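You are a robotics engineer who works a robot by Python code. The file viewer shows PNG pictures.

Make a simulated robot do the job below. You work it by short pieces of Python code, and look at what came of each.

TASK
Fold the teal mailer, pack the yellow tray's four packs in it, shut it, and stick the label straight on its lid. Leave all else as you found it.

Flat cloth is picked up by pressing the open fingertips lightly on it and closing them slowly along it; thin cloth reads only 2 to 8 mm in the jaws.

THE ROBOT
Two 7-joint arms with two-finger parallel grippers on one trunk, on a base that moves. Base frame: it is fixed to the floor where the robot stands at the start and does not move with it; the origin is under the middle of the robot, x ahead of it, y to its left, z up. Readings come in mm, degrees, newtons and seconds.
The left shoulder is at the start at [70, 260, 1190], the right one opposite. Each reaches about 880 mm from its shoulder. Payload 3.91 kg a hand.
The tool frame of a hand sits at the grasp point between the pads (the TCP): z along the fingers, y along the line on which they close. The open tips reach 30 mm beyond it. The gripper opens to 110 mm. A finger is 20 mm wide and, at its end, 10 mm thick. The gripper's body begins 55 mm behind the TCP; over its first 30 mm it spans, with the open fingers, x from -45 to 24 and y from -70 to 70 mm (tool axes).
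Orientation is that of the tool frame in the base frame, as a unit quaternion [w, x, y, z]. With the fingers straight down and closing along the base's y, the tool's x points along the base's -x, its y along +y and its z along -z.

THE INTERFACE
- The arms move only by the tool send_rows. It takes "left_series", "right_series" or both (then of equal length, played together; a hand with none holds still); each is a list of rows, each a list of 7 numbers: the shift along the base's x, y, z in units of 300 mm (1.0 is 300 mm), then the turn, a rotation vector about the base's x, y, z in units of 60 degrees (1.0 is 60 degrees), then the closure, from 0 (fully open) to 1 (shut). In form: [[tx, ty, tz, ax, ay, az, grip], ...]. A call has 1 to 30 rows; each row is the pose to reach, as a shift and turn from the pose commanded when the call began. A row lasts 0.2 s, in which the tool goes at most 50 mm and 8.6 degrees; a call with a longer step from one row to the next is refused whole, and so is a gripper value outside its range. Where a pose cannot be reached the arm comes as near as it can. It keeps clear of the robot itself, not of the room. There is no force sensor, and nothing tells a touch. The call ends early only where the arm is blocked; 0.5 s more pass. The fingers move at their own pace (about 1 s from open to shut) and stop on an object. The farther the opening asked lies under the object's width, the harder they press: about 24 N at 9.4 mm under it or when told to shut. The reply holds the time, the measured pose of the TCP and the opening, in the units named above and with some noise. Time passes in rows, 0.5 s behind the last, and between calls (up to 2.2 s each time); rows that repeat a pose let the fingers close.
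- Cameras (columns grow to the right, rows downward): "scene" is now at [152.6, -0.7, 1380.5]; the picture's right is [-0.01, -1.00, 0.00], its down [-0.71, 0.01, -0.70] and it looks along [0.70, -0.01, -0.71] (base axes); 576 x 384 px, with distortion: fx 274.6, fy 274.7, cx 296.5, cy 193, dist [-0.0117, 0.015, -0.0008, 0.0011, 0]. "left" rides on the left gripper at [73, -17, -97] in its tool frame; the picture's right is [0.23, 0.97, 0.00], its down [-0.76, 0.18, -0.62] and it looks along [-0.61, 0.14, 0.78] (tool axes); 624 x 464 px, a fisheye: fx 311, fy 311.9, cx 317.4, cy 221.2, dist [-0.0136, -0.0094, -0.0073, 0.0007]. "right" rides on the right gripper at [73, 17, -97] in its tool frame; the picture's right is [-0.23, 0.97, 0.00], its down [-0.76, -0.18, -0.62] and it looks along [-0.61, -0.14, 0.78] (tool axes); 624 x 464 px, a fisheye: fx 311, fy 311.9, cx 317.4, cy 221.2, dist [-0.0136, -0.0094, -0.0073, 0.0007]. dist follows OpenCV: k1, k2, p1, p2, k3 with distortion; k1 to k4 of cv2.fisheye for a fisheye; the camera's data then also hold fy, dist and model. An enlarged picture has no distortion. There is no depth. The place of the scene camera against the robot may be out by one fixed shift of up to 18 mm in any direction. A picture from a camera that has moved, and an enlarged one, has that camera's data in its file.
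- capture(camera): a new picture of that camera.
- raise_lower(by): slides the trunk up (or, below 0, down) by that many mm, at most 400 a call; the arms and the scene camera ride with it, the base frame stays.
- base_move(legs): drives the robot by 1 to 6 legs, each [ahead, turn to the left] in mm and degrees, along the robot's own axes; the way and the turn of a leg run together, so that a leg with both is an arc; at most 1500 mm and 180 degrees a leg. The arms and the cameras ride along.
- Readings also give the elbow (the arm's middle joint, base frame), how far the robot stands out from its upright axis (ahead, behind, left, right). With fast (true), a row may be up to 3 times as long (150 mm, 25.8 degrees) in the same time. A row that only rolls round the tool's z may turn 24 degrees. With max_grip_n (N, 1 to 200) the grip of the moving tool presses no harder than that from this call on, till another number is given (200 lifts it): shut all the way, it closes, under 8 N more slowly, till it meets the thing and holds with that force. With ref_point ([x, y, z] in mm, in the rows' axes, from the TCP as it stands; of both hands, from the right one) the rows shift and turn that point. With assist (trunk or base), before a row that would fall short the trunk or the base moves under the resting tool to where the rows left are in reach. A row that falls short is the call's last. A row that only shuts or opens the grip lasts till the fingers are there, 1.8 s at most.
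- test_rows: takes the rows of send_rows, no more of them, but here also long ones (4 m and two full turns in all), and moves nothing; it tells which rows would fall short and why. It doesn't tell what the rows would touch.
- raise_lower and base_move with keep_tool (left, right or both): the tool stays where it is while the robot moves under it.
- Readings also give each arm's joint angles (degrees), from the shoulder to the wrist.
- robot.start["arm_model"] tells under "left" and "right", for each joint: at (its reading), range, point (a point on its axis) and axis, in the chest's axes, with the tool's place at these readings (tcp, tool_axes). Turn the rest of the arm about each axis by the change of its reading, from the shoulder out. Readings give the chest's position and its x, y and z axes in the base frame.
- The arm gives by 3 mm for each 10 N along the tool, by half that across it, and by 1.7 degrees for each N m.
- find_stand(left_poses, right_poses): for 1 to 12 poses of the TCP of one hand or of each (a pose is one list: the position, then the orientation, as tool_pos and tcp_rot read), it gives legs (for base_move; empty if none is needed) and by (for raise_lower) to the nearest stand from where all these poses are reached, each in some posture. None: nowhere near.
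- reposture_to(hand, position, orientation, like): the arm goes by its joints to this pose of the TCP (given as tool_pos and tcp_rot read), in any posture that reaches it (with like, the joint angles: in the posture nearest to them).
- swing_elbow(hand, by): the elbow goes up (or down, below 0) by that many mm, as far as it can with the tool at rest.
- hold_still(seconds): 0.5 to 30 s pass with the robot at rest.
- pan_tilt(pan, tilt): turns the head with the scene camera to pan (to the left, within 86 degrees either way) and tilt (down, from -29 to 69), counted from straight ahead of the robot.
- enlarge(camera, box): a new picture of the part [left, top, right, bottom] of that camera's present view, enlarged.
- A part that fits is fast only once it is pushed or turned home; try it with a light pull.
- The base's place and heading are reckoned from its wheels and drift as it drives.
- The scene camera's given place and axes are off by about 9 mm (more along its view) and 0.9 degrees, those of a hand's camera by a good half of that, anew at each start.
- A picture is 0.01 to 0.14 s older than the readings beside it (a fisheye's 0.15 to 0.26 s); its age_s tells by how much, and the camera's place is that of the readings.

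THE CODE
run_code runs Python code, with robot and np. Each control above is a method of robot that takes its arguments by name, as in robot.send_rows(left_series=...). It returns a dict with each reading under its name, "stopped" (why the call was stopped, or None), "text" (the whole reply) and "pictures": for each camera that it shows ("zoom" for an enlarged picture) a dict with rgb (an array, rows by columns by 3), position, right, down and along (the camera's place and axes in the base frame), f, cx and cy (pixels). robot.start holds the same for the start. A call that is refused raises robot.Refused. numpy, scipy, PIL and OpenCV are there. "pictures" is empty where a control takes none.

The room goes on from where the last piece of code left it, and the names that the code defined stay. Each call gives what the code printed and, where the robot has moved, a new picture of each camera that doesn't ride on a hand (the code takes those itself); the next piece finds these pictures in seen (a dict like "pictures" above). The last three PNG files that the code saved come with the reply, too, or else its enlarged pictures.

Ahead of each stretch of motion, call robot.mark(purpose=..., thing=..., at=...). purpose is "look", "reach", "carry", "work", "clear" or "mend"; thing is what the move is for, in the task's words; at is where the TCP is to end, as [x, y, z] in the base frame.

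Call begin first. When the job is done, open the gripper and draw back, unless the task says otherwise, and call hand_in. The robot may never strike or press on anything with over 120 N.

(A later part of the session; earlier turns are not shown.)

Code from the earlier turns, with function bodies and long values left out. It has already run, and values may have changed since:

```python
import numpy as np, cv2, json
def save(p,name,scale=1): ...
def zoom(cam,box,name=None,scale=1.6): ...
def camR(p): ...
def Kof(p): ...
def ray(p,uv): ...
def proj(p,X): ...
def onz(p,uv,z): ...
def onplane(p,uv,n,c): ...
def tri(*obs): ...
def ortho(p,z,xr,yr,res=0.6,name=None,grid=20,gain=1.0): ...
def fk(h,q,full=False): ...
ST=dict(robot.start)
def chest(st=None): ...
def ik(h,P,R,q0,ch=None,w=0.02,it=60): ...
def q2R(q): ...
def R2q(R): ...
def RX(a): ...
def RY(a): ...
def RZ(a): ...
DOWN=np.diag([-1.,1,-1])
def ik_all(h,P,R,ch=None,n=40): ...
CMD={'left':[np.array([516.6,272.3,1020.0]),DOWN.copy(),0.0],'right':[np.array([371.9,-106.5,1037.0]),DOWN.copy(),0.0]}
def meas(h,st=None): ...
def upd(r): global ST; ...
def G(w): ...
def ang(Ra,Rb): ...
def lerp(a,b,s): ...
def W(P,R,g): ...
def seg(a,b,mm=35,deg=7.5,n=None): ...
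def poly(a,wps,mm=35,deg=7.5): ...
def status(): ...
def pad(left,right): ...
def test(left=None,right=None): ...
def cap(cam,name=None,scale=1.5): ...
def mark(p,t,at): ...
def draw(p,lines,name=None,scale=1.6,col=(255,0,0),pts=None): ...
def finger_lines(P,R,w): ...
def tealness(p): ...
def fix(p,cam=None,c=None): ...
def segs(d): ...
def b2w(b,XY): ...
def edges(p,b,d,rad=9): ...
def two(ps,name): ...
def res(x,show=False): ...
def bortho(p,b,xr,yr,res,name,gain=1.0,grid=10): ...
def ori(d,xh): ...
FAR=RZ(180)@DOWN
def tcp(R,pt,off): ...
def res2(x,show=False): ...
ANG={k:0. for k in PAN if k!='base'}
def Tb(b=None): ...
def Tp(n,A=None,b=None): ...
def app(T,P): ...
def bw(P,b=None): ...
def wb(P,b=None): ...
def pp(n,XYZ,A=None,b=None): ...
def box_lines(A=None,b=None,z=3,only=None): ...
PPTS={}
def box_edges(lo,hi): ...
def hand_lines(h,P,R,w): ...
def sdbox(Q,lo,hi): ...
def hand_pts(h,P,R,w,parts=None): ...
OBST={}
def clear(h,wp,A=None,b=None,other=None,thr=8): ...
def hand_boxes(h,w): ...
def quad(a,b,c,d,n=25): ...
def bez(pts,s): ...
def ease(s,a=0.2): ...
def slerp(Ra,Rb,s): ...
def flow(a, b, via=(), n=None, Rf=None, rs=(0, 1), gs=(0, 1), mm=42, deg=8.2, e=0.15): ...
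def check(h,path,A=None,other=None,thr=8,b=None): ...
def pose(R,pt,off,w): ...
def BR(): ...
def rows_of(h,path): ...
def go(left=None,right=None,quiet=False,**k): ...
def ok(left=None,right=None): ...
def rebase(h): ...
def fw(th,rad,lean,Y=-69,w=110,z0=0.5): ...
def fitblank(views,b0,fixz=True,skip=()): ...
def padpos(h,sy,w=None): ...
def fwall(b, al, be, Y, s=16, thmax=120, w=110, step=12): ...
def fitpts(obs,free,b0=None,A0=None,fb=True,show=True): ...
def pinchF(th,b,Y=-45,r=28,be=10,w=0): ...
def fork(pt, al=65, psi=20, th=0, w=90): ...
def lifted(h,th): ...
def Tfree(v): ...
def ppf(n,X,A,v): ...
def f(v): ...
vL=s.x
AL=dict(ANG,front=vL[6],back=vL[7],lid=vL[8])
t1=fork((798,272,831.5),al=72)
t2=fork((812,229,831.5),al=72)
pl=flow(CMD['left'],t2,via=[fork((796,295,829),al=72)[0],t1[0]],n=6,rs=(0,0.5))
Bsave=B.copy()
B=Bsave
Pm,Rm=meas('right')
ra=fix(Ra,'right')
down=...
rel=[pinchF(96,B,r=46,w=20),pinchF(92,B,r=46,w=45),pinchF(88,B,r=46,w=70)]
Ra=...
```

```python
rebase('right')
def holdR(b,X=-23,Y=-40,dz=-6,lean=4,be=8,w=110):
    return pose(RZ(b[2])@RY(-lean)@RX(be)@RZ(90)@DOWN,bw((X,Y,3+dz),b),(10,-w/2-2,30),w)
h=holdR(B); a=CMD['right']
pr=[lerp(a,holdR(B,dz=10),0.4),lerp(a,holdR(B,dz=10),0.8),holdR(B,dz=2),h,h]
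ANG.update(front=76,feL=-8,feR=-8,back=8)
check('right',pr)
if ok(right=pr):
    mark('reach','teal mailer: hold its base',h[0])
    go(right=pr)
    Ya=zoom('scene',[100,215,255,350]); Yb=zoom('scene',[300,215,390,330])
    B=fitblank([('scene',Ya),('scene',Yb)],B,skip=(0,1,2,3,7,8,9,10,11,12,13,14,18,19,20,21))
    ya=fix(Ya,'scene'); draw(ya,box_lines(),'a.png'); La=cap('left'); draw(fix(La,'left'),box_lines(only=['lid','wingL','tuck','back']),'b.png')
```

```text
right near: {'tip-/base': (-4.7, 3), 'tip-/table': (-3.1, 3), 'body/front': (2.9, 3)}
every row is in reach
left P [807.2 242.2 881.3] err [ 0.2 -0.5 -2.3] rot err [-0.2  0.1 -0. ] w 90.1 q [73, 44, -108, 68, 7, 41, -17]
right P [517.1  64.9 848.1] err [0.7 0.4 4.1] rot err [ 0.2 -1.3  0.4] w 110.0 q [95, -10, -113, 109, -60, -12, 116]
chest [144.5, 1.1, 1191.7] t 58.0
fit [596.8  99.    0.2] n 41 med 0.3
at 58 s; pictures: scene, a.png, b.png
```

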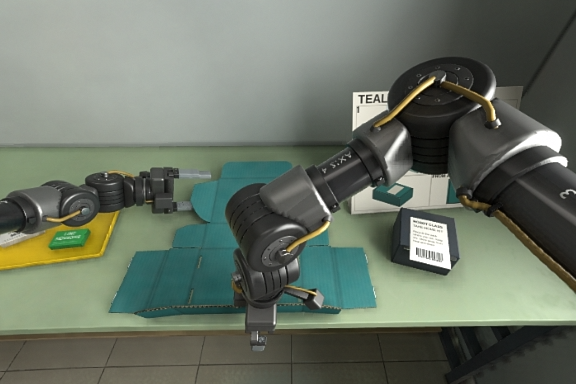

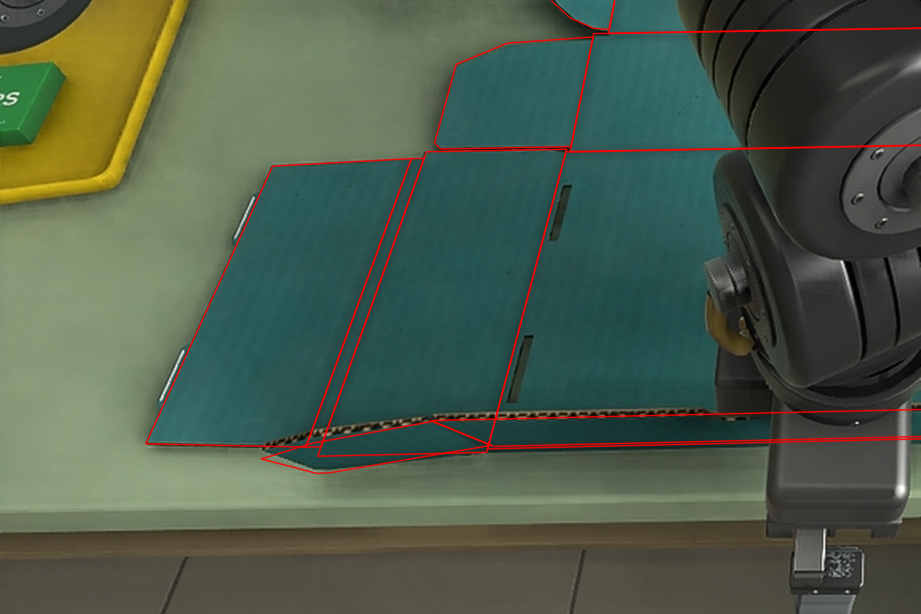

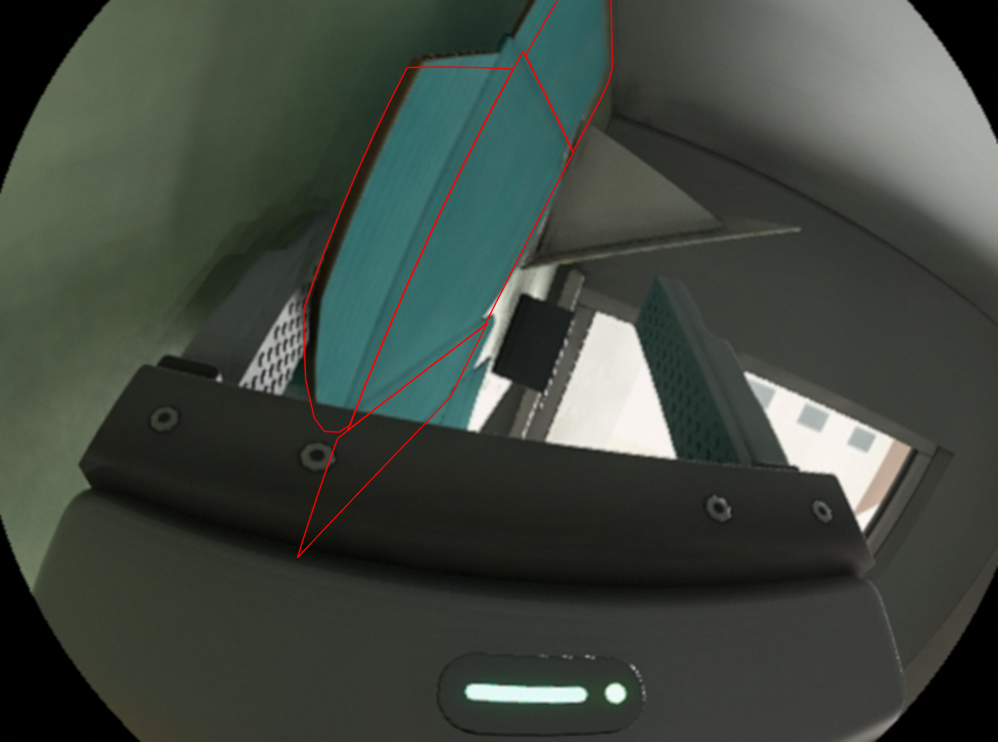

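```python
rebase('left')
def lidpose(tb,ph,X=213,Y=99,al=90,psi=-12,w=3,g=None,b=None):
    A=dict(ANG,back=tb,lid=ph); T=Tp('lid',A,b)
    p=pose(T[:3,:3]@RZ(psi)@RX(-al)@FAR,app(T,(X,Y,0)),(0,-w/2,30),w)
    if g is not None: p[2]=G(g)
    return p
def armcheck(h,path,q0=None):
    q=np.array(ST[h+'_joint angles'] if q0 is None else q0,float); c,C=chest(); lo=(1e9,0); near={}
    for i,(P,R,g) in enumerate(path):
        q,ep,er=ik(h,P,R,q); pts=fk(h,q,True)[2]@C.T+c
        S=np.r_[np.linspace(pts[3],pts[4],5),pts[5:6]]
        for s_ in S:
            if s_[0]>440 and s_[2]-58<lo[0]: lo=(round(s_[2]-58),i,s_.round())
        for k,v in OBST.items():
            d=np.linalg.norm(v[:,None]-S[None],axis=2).min()-58
            if d<25 and d<near.get(k,(1e9,))[0]: near[k]=(round(d),i)
    print(h,'arm lowest',lo,near,'q end',q.round())
OBST['packs']=quad((670,470,850),(830,470,850),(830,720,850),(650,720,850),15)
steps=[(6,0,122,72,20,90),(9,1,110,76,20,90),(13,3,101,80,18,88),(17,5,99,83,15,82),(22,7,99,86,11,72),(27,9,99,88,6,60),(32,11,99,90,1,48),(37,12,99,90,-3,36),(42,13,99,90,-7,28),(47,13,99,90,-10,22),(52,13,99,90,-12,18)]
pl=[lidpose(tb,ph,Y=Y,al=al,psi=psi,w=w) for tb,ph,Y,al,psi,w in steps]
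As=[dict(ANG,back=s_[0],lid=s_[1]) for s_ in steps]
q=[CMD['left']]+pl; print([round(ang(a[1],b[1]),1) for a,b in zip(q[:-1],q[1:])],[round(np.linalg.norm(a[0]-b[0])) for a,b in zip(q[:-1],q[1:])])
check('left',pl,A=As,other=CMD['right']); armcheck('left',pl)
later=[lidpose(t,0) for t in(70,90,110,125,138)]
check('left',later,A=[dict(ANG,back=t) for t in(70,90,110,125,138)]); armcheck('left',pl+later)
test(left=pl+later);
```

```text
[np.float64(6.1), np.float64(6.6), np.float64(8.5), np.float64(8.0), np.float64(9.1), np.float64(9.1), np.float64(8.9), np.float64(7.2), np.float64(7.2), np.float64(5.8), np.float64(5.4)] [12, 12, 12, 8, 8, 7, 7, 7, 9, 9, 10]
left near: {'wrist/packs': (-9.2, 4), 'fin-/wingL': (-8.2, 2), 'tip-/wingL': (-6.3, 0), 'tip-/lid': (-1.6, 2), 'wrist/tray': (1.2, 4), 'car-/wingL': (2.7, 10), 'tip-/table': (3.8, 0), 'body/table': (3.9, 3), 'body/beL': (4.2, 2), 'body/wingL': (7.0, 10)}
left arm lowest (846, 4, array([735., 412., 904.])) {'packs': (9, 4), 'tray': (16, 4)} q end [  83.   41. -130.   66.   42.   64.  -60.]
left near: {'tip+/lid': (-0.0, 0), 'tip-/lid': (-0.0, 0), 'tip+/wingL': (-0.0, 0), 'fin+/wingL': (-0.0, 0), 'tip-/wingL': (-0.0, 0), 'fin-/wingL': (-0.0, 0), 'car+/wingL': (2.7, 0), 'car-/wingL': (2.7, 0), 'body/feL': (5.5, 4), 'body/wingL': (7.0, 0)}
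left arm lowest (846, 4, array([735., 412., 904.])) {'packs': (9, 4), 'tray': (16, 4)} q end [  89.   61. -147.  113.   32.   32. -168.]
every row is in reach
at 58 s; pictures: scene
```

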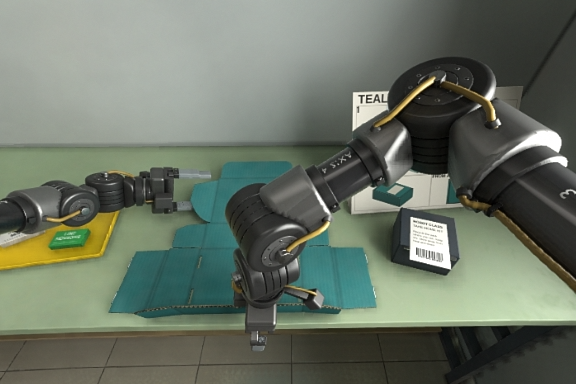

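```python
steps=[(6,0,122,72,20,90),(9,1,110,74,20,90),(13,3,101,75,18,90),(18,4,99,76,15,88),(23,5,99,78,12,82),(28,6,99,80,8,72),(33,7,99,83,4,60),(38,8,99,86,0,48),(42,10,99,89,-4,36),(46,12,99,90,-8,26),(51,13,99,90,-12,18)]
pl=[lidpose(tb,ph,Y=Y,al=al,psi=psi,w=w) for tb,ph,Y,al,psi,w in steps]
As=[dict(ANG,back=s_[0],lid=s_[1]) for s_ in steps]
q=[CMD['left']]+pl; print([float(round(ang(a[1],b[1]),1)) for a,b in zip(q[:-1],q[1:])])
check('left',pl,A=As,other=CMD['right'],thr=12); armcheck('left',pl)
pl=poly(CMD['left'],pl,deg=8.5)
if ok(left=pl):
    mark('work','teal mailer: fold the back wall up by its lid',pl[-1][0])
    go(left=pl); A=As[-1]
    Ya=zoom('scene',[100,130,340,330]); draw(fix(Ya,'scene'),box_lines(A),'a.png'); La=cap('left'); draw(fix(La,'left'),box_lines(A,only=['lid','wingL','tuck','back']),'b.png'); Ra=cap('right'); draw(fix(Ra,'right'),box_lines(A),'c.png')
```

```text
[6.1, 5.0, 6.7, 7.0, 7.4, 7.8, 8.0, 7.9, 7.7, 7.2, 7.2]
left near: {'fin-/wingL': (-8.5, 6), 'tip-/wingL': (-6.3, 0), 'tip-/lid': (-2.6, 3), 'car-/wingL': (2.7, 10), 'tip-/table': (3.8, 0), 'body/beL': (4.5, 2), 'body/wingL': (7.0, 10), 'fin-/table': (8.2, 0), 'body/table': (9.3, 0)}
left arm lowest (875, 1, array([722., 397., 933.])) {} q end [  81.   42. -125.   66.   34.   66.  -65.]
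every row is in reach
left P [742.9 227.7 948.4] err [ 1.3 -0.2  3.1] rot err [ 0.2 -0.2 -0.1] w 18.3 q [82, 42, -126, 66, 35, 65, -64]
right P [517.5  64.4 847.9] err [ 1.1 -0.1  3.9] rot err [-0.1 -1.6  0.2] w 110.0 q [95, -10, -113, 109, -61, -11, 116]
chest [143.7, 1.3, 1189.3] t 60.6
at 61 s; pictures: scene, a.png, b.png, c.png
```

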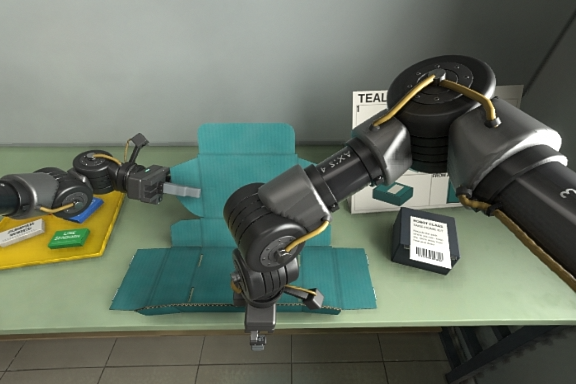

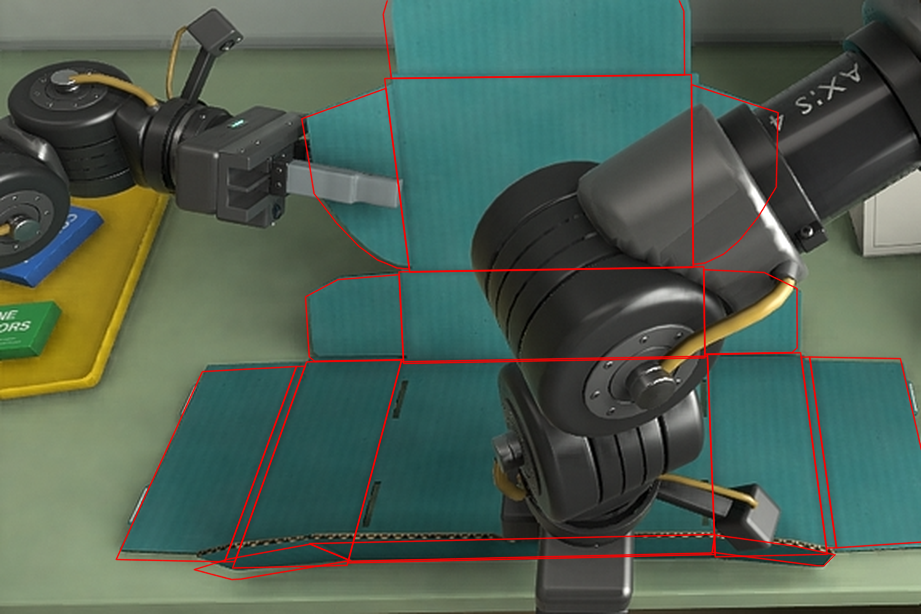

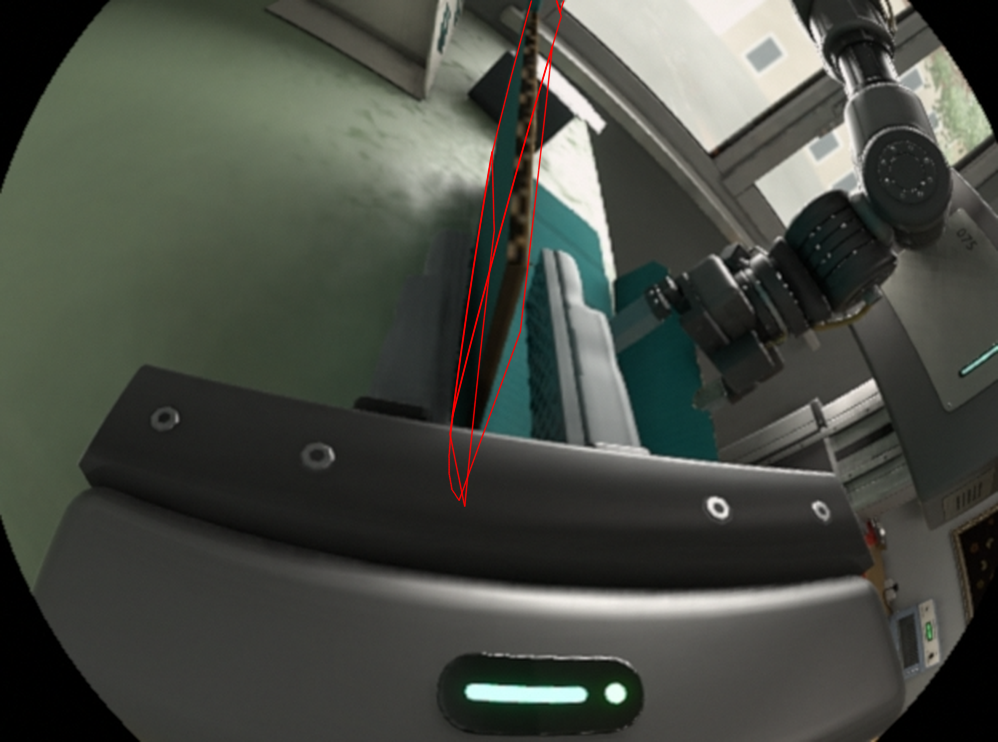

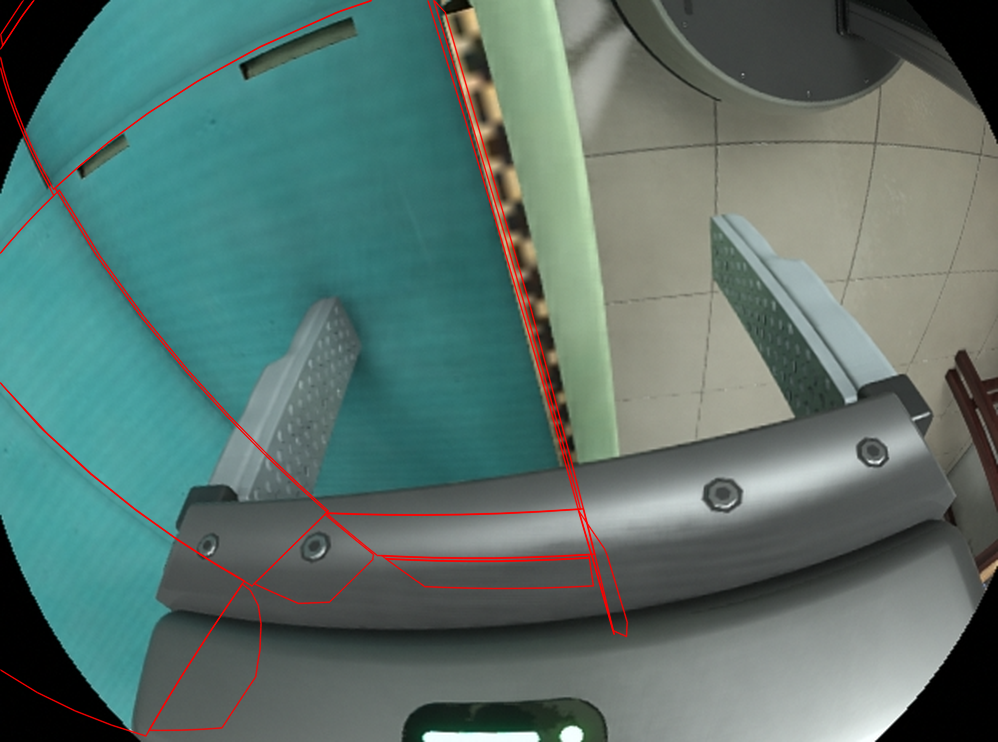

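```python
Ya2=zoom('scene',[100,215,255,350]); Yb=zoom('scene',[300,215,390,330])
B=fitblank([('scene',Ya2),('scene',Yb)],B,skip=(0,1,2,3,7,8,9,10,11,12,13,14,18,19,20,21))
ya=fix(Ya,'scene'); k=1.6
_,A=fitpts([(ya,'lid',(294,107,3),np.array((386,76))/k),(ya,'lid',(294,-107,3),np.array((698,73))/k),(ya,'lid',(147,107,3),np.array((409,269))/k),(ya,'beL',(128.5,186,3),np.array((308,295))/k),(ya,'beR',(128.5,-186,3),np.array((800,286))/k)],['back','lid'],A0=As[-1],fb=False)
ANG.update(back=A['back'],lid=A['lid'])
Pm,Rm=meas('left'); T=Tp('lid'); print('tip in lid frame',app(np.linalg.inv(T),Pm+Rm@[0,-9,30]))
rebase('left')
tb0,ph0=ANG['back'],ANG['lid']
pl=[lidpose(tb0,ph0,g=0)]+[lidpose(t,ph0*max(0,(90-t)/(90-tb0)),g=0) for t in np.linspace(tb0,112,9)[1:]]
check('left',pl[-1:],A=dict(ANG,back=112,lid=0),other=CMD['right']); check('right',[CMD['right']],A=dict(ANG,back=112,lid=0),thr=30)
if ok(left=pl):
    mark('work','teal mailer: fold the back wall up by its lid',pl[-1][0])
    go(left=pl); A=dict(ANG,back=112,lid=0)
    Ya=zoom('scene',[100,130,385,330]); draw(fix(Ya,'scene'),box_lines(A),'a.png'); La=cap('left'); draw(fix(La,'left'),box_lines(A),'b.png')
```

```text
fit [597.4  98.   -0.8] n 40 med 0.11
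b [597.4  98.   -0.8 823. ] {'back': 56.2, 'lid': 8.3} res [0.6 1.9 1.6 1.  4.8]
tip in lid frame [214.  102.5  -4.6]
left near: {'tip+/lid': (-1.5, 0), 'tip-/lid': (-1.5, 0), 'tip+/wingL': (-1.5, 0), 'fin+/wingL': (-1.5, 0), 'tip-/wingL': (-1.5, 0), 'fin-/wingL': (-1.5, 0), 'car+/wingL': (2.4, 0), 'car-/wingL': (2.4, 0), 'body/wingL': (7.0, 0)}
right near: {'tip-/base': (-4.9, 0), 'tip-/table': (-3.1, 0), 'body/front': (2.7, 0), 'wrist/tuck': (17.3, 0), 'cam/front': (20.8, 0), 'cam/feR': (21.5, 0), 'fin-/base': (23.8, 0), 'fin-/table': (26.5, 0)}
every row is in reach
left P [621.  227.5 954.7] err [ 0.2  1.5 -0.1] rot err [-0.1 -0.2  0.4] w 2.6 q [91, 61, -132, 106, 16, 40, -135]
right P [516.3  65.1 849.6] err [-0.1  0.6  5.6] rot err [-0.2 -1.5  0.1] w 109.3 q [95, -10, -113, 109, -61, -11, 117]
chest [144.7, 2.8, 1187.0] t 62.9
at 63 s; pictures: scene, a.png, b.png
```

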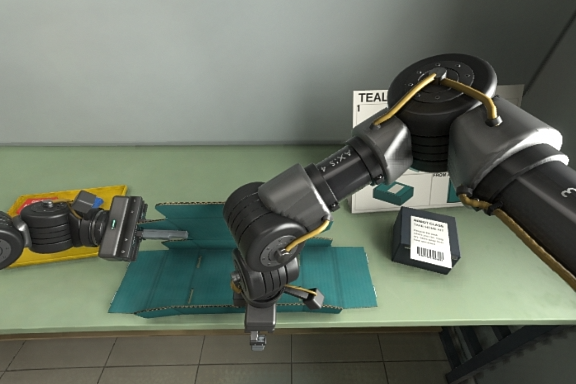

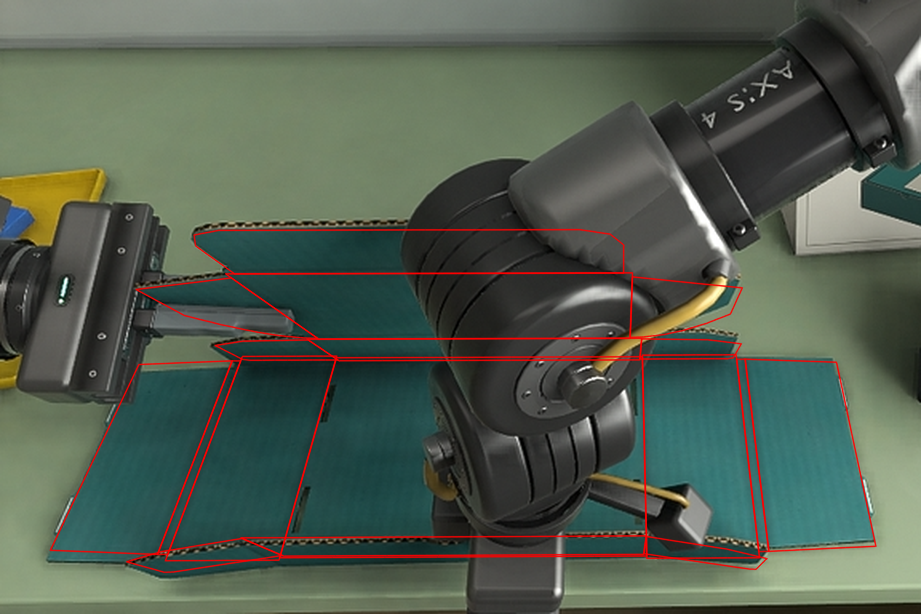

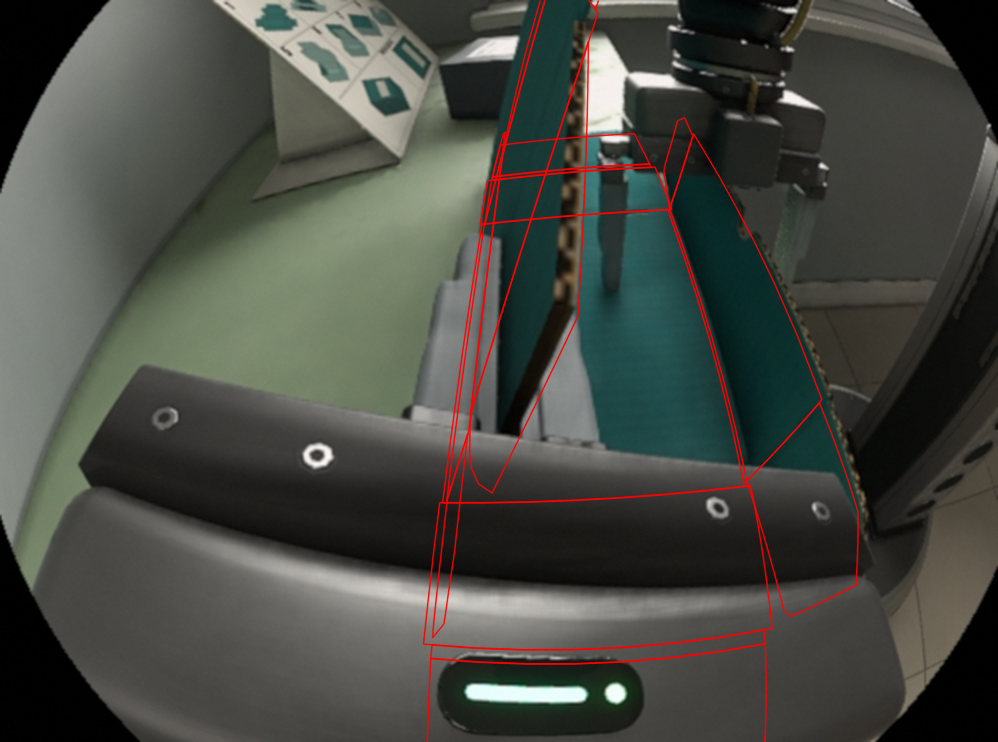

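```python
Ya2=zoom('scene',[100,215,255,350]); Yb=zoom('scene',[300,215,390,330])
b1=fitblank([('scene',Ya2),('scene',Yb)],B,skip=(0,1,2,3,7,8,9,10,11,12,13,14,18,19,20,21))
Bp=B.copy(); B=b1
st_=[(118,-10),(124,-19),(130,-28),(134,-33),(137,-36)]
pl=[lidpose(t,p,g=0,b=Bp+(B-Bp)*min(1,(i+1)/3)) for i,(t,p) in enumerate(st_)]
check('left',pl,A=[dict(ANG,back=t,lid=p) for t,p in st_],other=CMD['right'],thr=10); check('right',[CMD['right']],A=dict(ANG,back=137,lid=-36),thr=30)
if ok(left=pl):
    mark('work','teal mailer: crease the back wall',pl[-1][0])
    go(left=pl); A=dict(ANG,back=137,lid=-36)
    Ya=zoom('scene',[100,130,385,330]); draw(fix(Ya,'scene'),box_lines(A),'a.png'); La=cap('left'); draw(fix(La,'left'),box_lines(A),'b.png'); Ra=cap('right'); draw(fix(Ra,'right'),box_lines(A),'c.png')
```

```text
fit [595.5  98.6   0.3] n 34 med 0.1
left near: {'fin+/wingL': (-4.8, 0), 'tip+/wingL': (-4.2, 0), 'tip+/lid': (-4.0, 0), 'tip-/lid': (-1.5, 2), 'tip-/wingL': (-1.5, 2), 'fin-/wingL': (-1.5, 2), 'car+/wingL': (2.1, 0), 'car-/wingL': (2.4, 2), 'body/wingL': (6.5, 0)}
right near: {'tip-/base': (-4.7, 0), 'tip-/table': (-3.1, 0), 'body/front': (2.7, 0), 'cam/front': (20.7, 0), 'cam/feR': (21.4, 0), 'car-/lid': (22.9, 0), 'fin-/base': (23.8, 0), 'body/lid': (24.0, 0), 'house/lid': (26.1, 0), 'fin-/table': (26.5, 0), 'fin-/lid': (29.2, 0)}
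every row is in reach
left P [603.8 228.4 947.4] err [-0.7  1.4  6.1] rot err [-0.3 -1.8  0.2] w 5.3 q [86, 63, -125, 108, 10, 40, -130]
right P [515.8  64.8 849.5] err [-0.6  0.3  5.5] rot err [-0.2 -1.6  0.2] w 110.1 q [95, -10, -113, 109, -61, -11, 116]
chest [142.5, 2.4, 1189.1] t 64.1
at 64 s; pictures: scene, a.png, b.png, c.png
```

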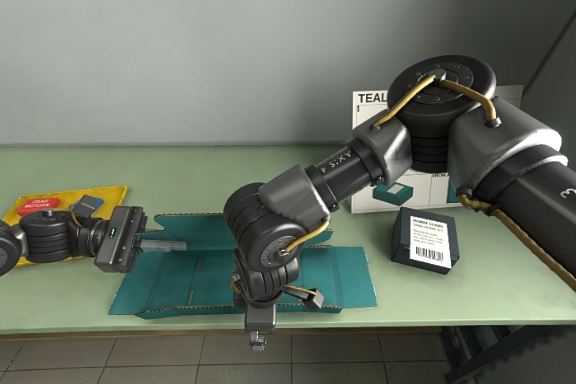

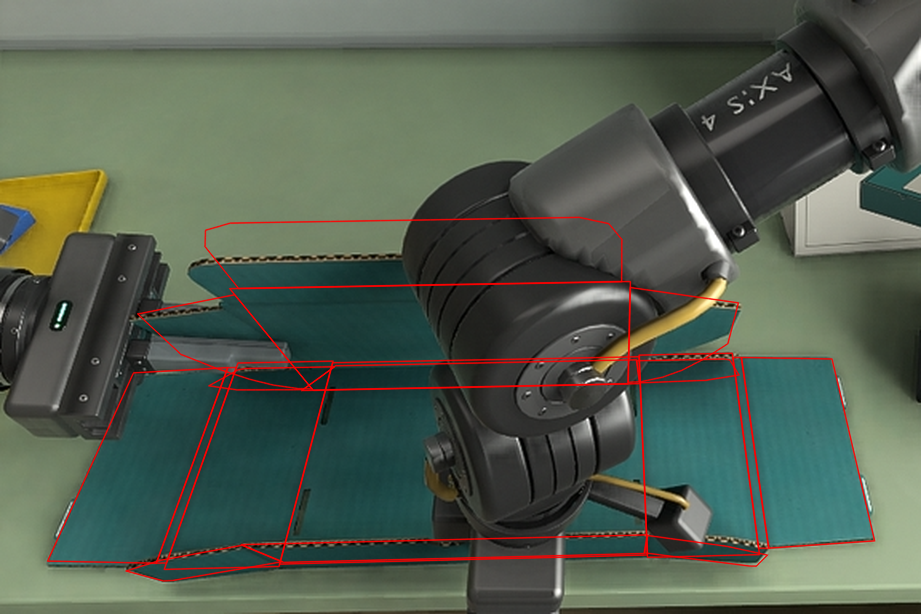

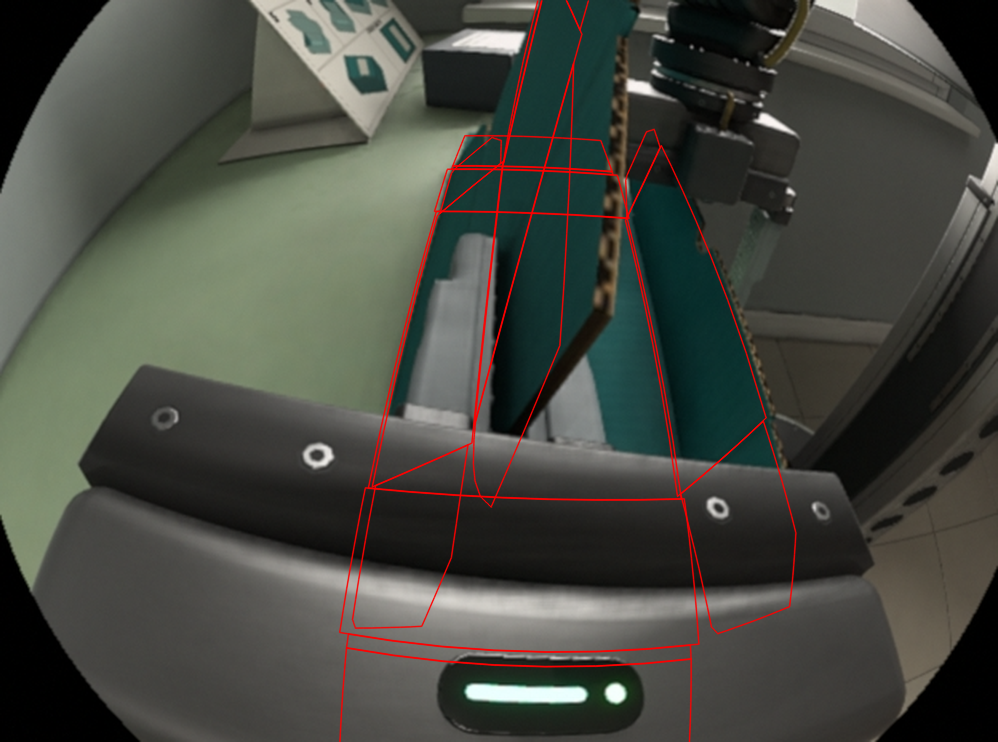

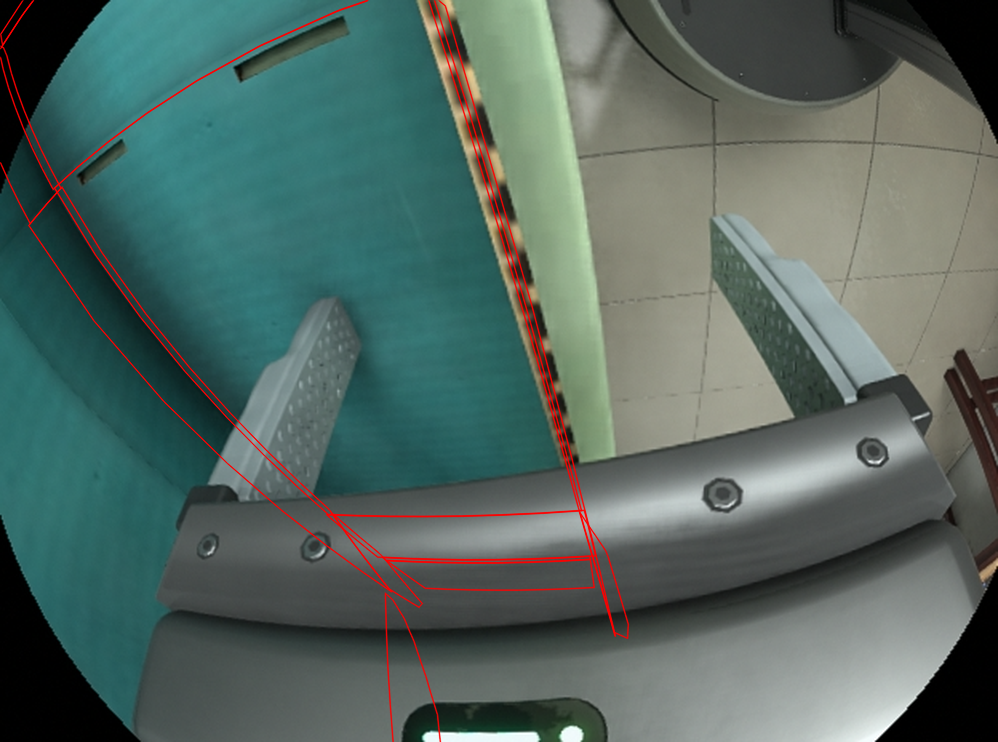

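```python
ya=fix(Ya,'scene'); la=fix(La,'left'); k=1.6
Yg=zoom('scene',[270,195,350,260],'a.png'); Yh=zoom('scene',[135,200,235,275],'b.png')
_,A=fitpts([(ya,'wingL',(266,168.7,1.5),np.array((130,319))/k),(ya,'wingR',(266,-168.7,1.5),np.array((738,305))/k),(ya,'beR',(128.5,-186,1.5),np.array((737,355))/k),(ya,'tuck',(359,82,1.5),np.array((215,262))/k),(la,'wingL',(266,168.7,1.5),np.array((605,313))/k)],['back','lid'],A0=dict(ANG,back=125,lid=-15),fb=False)
print(clear('right',W(*meas('right'),0),A,thr=20))
```

```text
b [595.5  98.6   0.3 823. ] {'back': 123.5, 'lid': -11.9} res [1.  1.3 0.7 1.2 1.6]
{'tip-/base': 1.3, 'body/front': 8.0, 'wrist/tuck': 11.7, 'tip-/table': 3.9}
at 64 s; pictures: a.png, b.png
```

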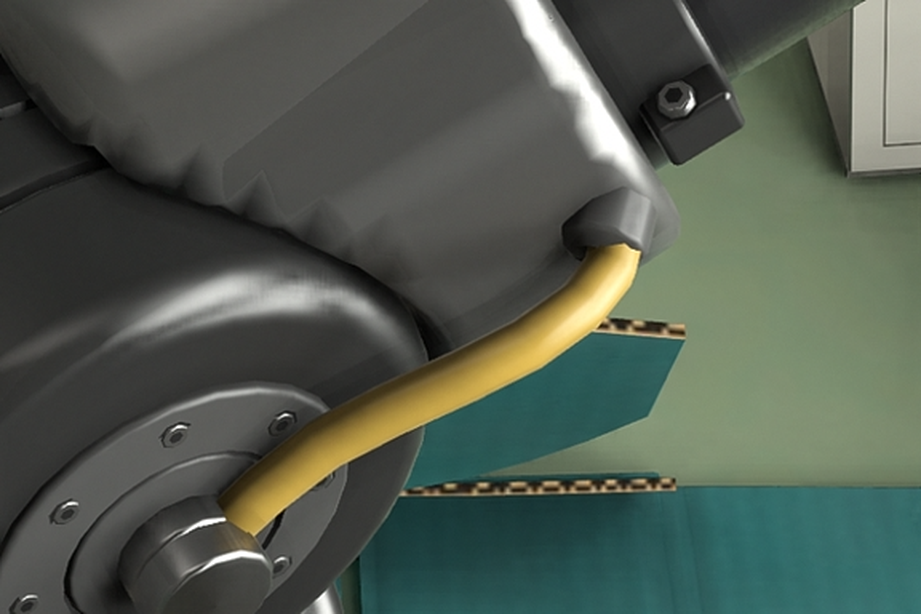

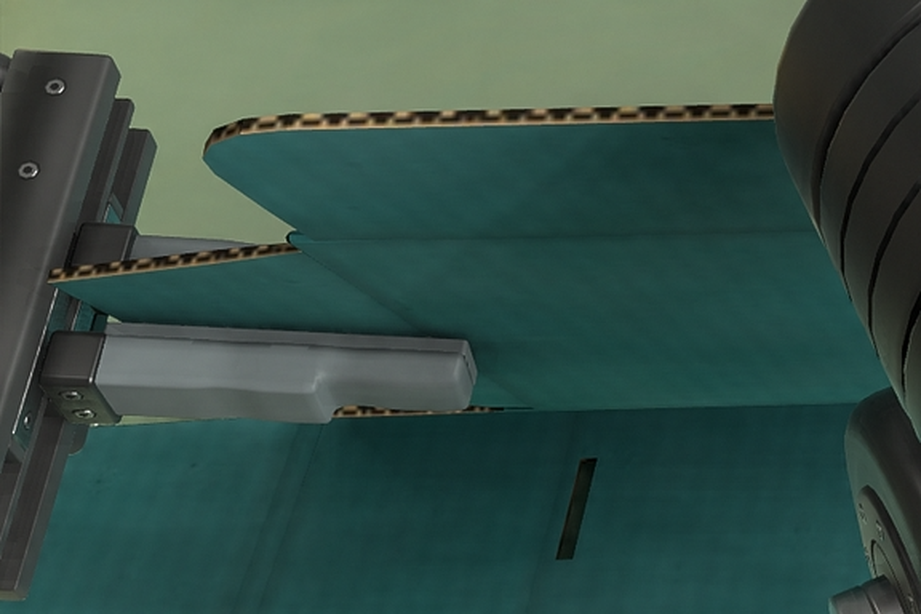

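```python
ANG.update(back=123,lid=-8,front=78)
pF=pinchF(63,B,Y=-42,r=24,be=10,w=0)
a=CMD['right']; m1=W(a[0]+[0,0,17],a[1],0.0)
pr=[W(a[0]+[0,0,7],a[1],0),W(a[0]+[2,0,18],a[1],0.05)]+flow(m1,pinchF(74,B,Y=-42,r=24,be=10,w=30),n=3)+[pinchF(72,B,Y=-42,r=24,be=10,w=0),pinchF(67,B,Y=-42,r=24,be=10,w=0),pF]
pl=[lidpose(128,-20,g=0),lidpose(122,-8,g=0)]
check('right',pr[:5],A=ANG)
A=dict(ANG,back=137,lid=-9,front=63); check('right',[pF],A=A,thr=30); check('left',[lidpose(137,-9,g=0)],A=A,other=pF,thr=15)
if ok(pl,pr):
    mark('reach','teal mailer: hold it by the front wall',pF[0])
    go(pl,pr); ANG['front']=63
    Ya=zoom('scene',[100,130,385,350]); draw(fix(Ya,'scene'),box_lines(),'a.png'); La=cap('left'); draw(fix(La,'left'),box_lines(),'b.png')
```

```text
right near: {'wrist/tuck': (-9.4, 1), 'tip-/base': (1.1, 0), 'tip-/table': (3.9, 0), 'house/lid': (6.9, 1)}
right near: {'tip+/front': (-1.5, 0), 'fin+/front': (-1.5, 0), 'tip-/front': (-1.5, 0), 'fin-/front': (-1.5, 0), 'house/tuck': (9.9, 0), 'body/tuck': (10.3, 0), 'body/lid': (10.6, 0), 'house/lid': (16.6, 0), 'tip+/table': (16.8, 0), 'tip+/base': (20.8, 0), 'tip-/base': (20.8, 0), 'wrist/tuck': (21.2, 0), 'tip-/table': (21.3, 0), 'house/wingR': (21.6, 0), 'body/wingR': (23.9, 0), 'car+/front': (26.3, 0), 'car-/front': (26.3, 0)}
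left near: {'tip+/lid': (-1.5, 0), 'tip-/lid': (-1.5, 0), 'tip+/wingL': (-1.5, 0), 'fin+/wingL': (-1.5, 0), 'tip-/wingL': (-1.5, 0), 'fin-/wingL': (-1.5, 0), 'car+/wingL': (2.4, 0), 'car-/wingL': (2.4, 0), 'body/wingL': (7.0, 0)}
every row is in reach
left P [603.9 226.3 948.6] err [ 0.8 -0.7  0.4] rot err [-0.4 -0.6  0.1] w 2.5 q [86, 64, -125, 110, 12, 37, -142]
right P [496.8  50.8 867.7] err [ 0.8  0.  -1.5] rot err [0.1 0.  0.6] w 2.8 q [101, -23, -119, 125, -73, -34, 145]
chest [144.9, 1.9, 1190.0] t 66.4
at 66 s; pictures: scene, a.png, b.png
```

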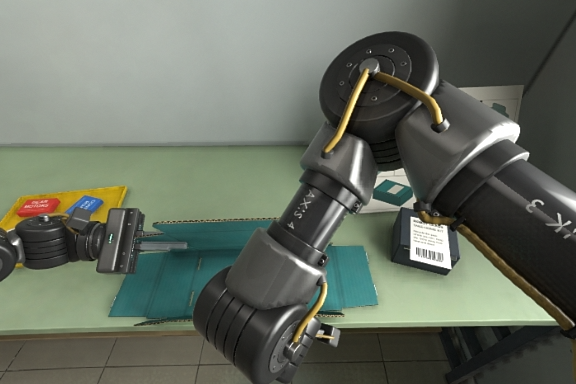

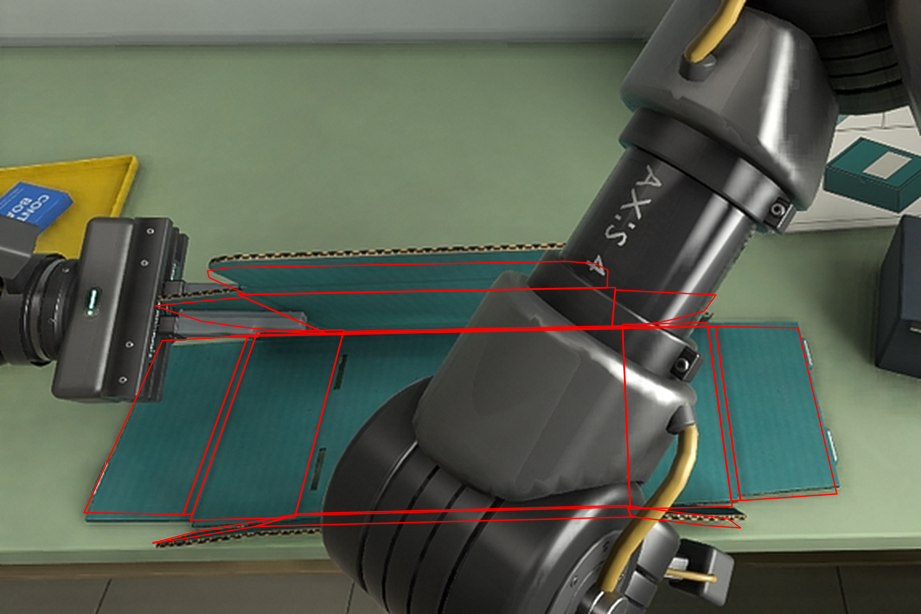

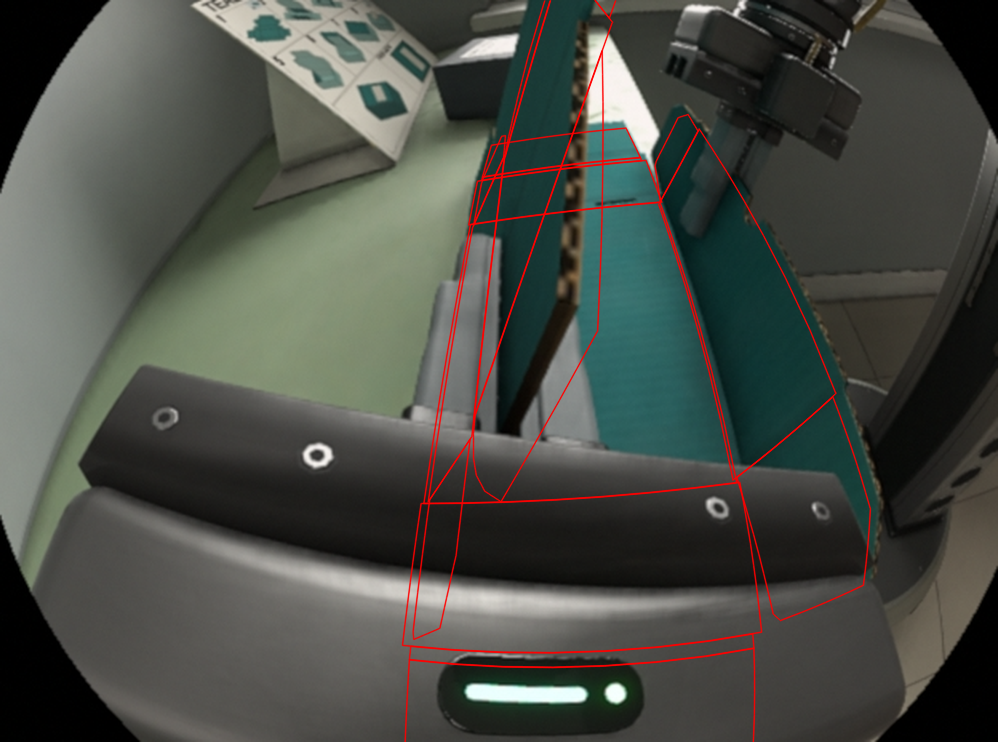

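```python
pl=[lidpose(t,-8,g=0) for t in(128,134,138,138,138,138)]
mark('work','teal mailer: crease the back wall',pl[-1][0])
go(left=pl); La=cap('left'); draw(fix(La,'left'),box_lines(dict(ANG,back=138,lid=-8)),'a.png')
ts=[132,124,116,108,100,93,87]
pl=[lidpose(t,-8,g=0) for t in ts]+[lidpose(83,-8,w=3,g=18),lidpose(80,-8,w=3,g=40),lidpose(78,-8,w=3,g=60)]
pr=[pinchF(t,B,Y=-42,r=24,be=10,w=0) for t in(63,63,64,68,74,80,85,88)]
if ok(pl,pr):
    go(pl,pr); ANG.update(front=88,back=74,lid=-8)
    Ya=zoom('scene',[100,110,385,350]); draw(fix(Ya,'scene'),box_lines(),'b.png'); La=cap('left'); draw(fix(La,'left'),box_lines(),'c.png')
```

```text
left P [571.2 226.7 925.9] err [ 0.4 -0.1  1.2] rot err [-0.4 -0.8  0.2] w 2.5 q [81, 66, -128, 114, 16, 34, -163]
right P [496.5  51.8 867.7] err [ 0.5  1.  -1.5] rot err [-0.2 -0.1  0.4] w 2.8 q [101, -23, -119, 124, -74, -33, 146]
chest [144.5, 2.0, 1190.0] t 67.6
every row is in reach
left P [711.2 227.6 956.7] err [ 1.3 -0.  -2.6] rot err [-0.2  0.4 -0.3] w 59.6 q [80, 50, -110, 81, 2, 60, -93]
right P [519.7  52.1 875.2] err [1.2 1.2 0.2] rot err [ 0.1 -0.3  0.4] w 2.8 q [97, -5, -110, 113, -60, -8, 114]
chest [145.1, 2.3, 1190.0] t 69.9
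at 70 s; pictures: scene, a.png, b.png, c.png
```

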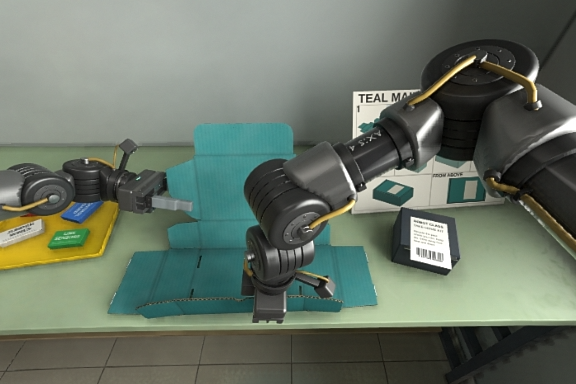

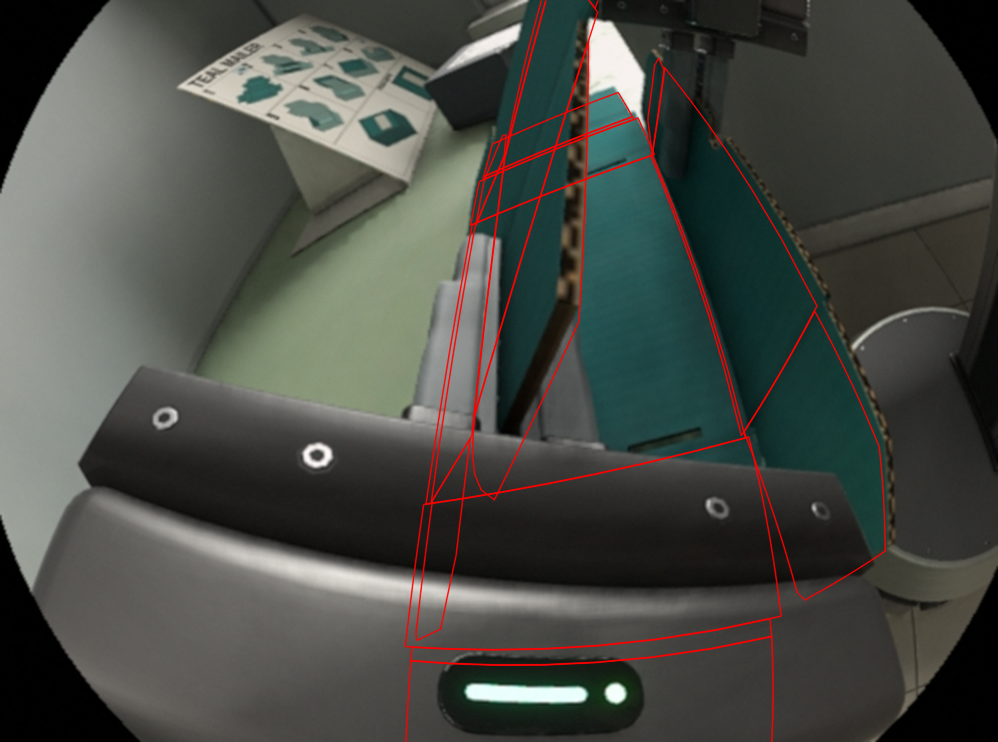

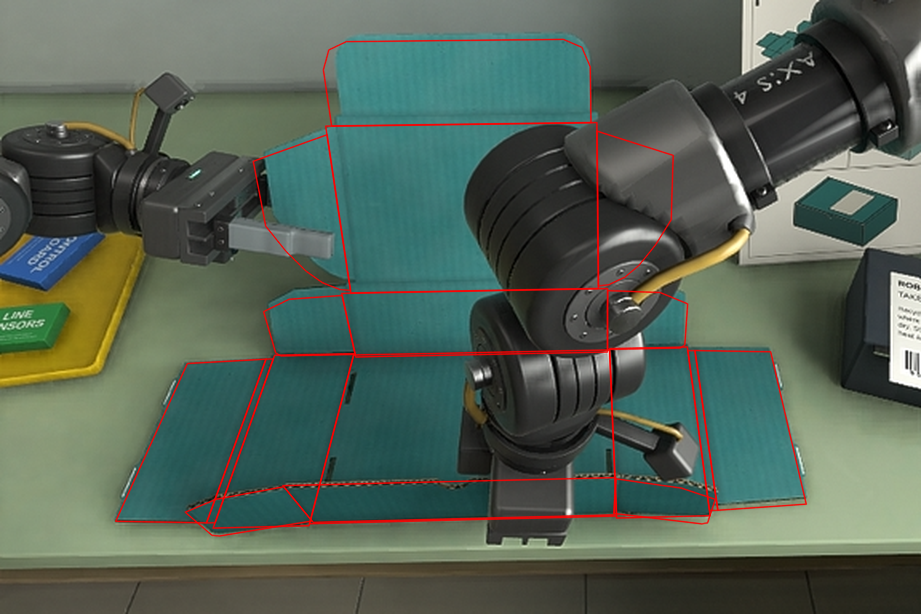

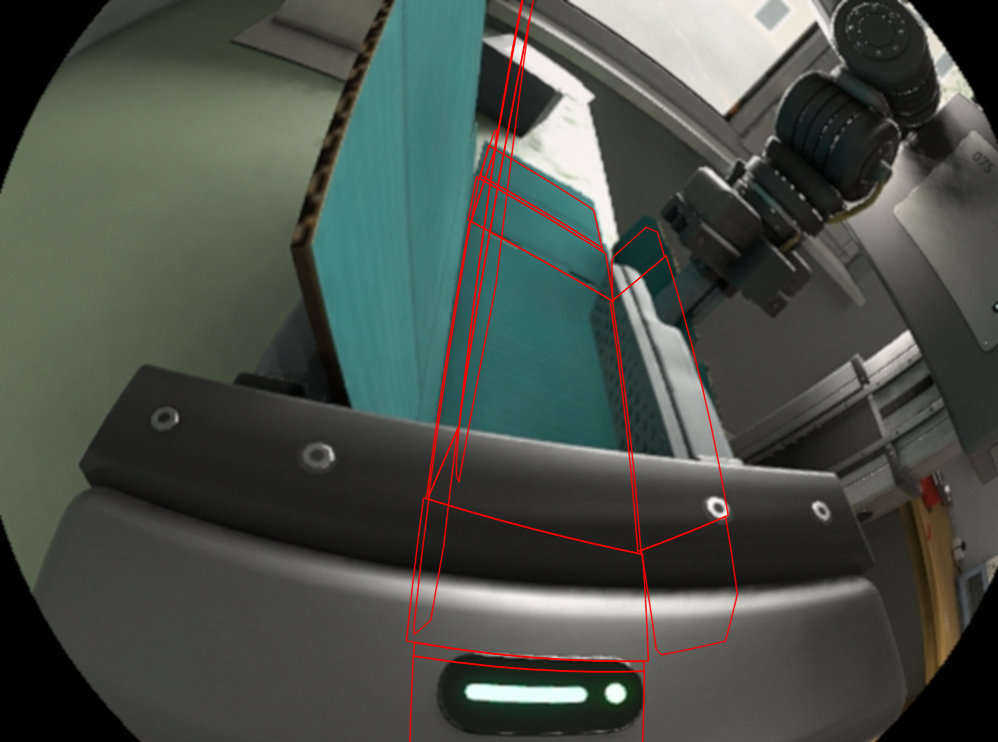

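```python
Ya2=zoom('scene',[100,215,255,350]); Yb=zoom('scene',[300,215,390,330])
B=fitblank([('scene',Ya2),('scene',Yb)],B,skip=(0,1,2,3,7,8,9,10,11,12,13,14,18,19,20,21))
Yc=zoom('scene',[150,115,310,260]); save(Yc,'a.png',1.6)
ya=fix(Ya,'scene'); la=fix(La,'left'); k=1.6
_,A=fitpts([(ya,'lid',(294,107,3),np.array((335,116))/k),(ya,'lid',(294,-107,3),np.array((599,112))/k),(ya,'beL',(128.5,186,3),np.array((271,303))/k),(ya,'beR',(128.5,-186,3),np.array((684,296))/k),(la,'wingL',(266,168.7,1.5),np.array((301,246))/k)],['back','lid'],fb=False)
print(clear('left',W(*meas('left'),G(59.6)),A,thr=20))
Lz=zoom('left',[130,130,300,300],'b.png')
```

```text
fit [597.6  98.8   0.8] n 42 med 0.41
b [597.6  98.8   0.8 823. ] {'back': 61.3, 'lid': 0.9} res [1.2 4.7 3.1 2.7 2.4]
{'tip-/lid': -1.7, 'fin-/lid': 16.2, 'tip-/wingL': -1.9, 'fin-/wingL': -2.3, 'car-/wingL': 0.9, 'body/wingL': 5.4}
at 70 s; pictures: a.png, b.png
```

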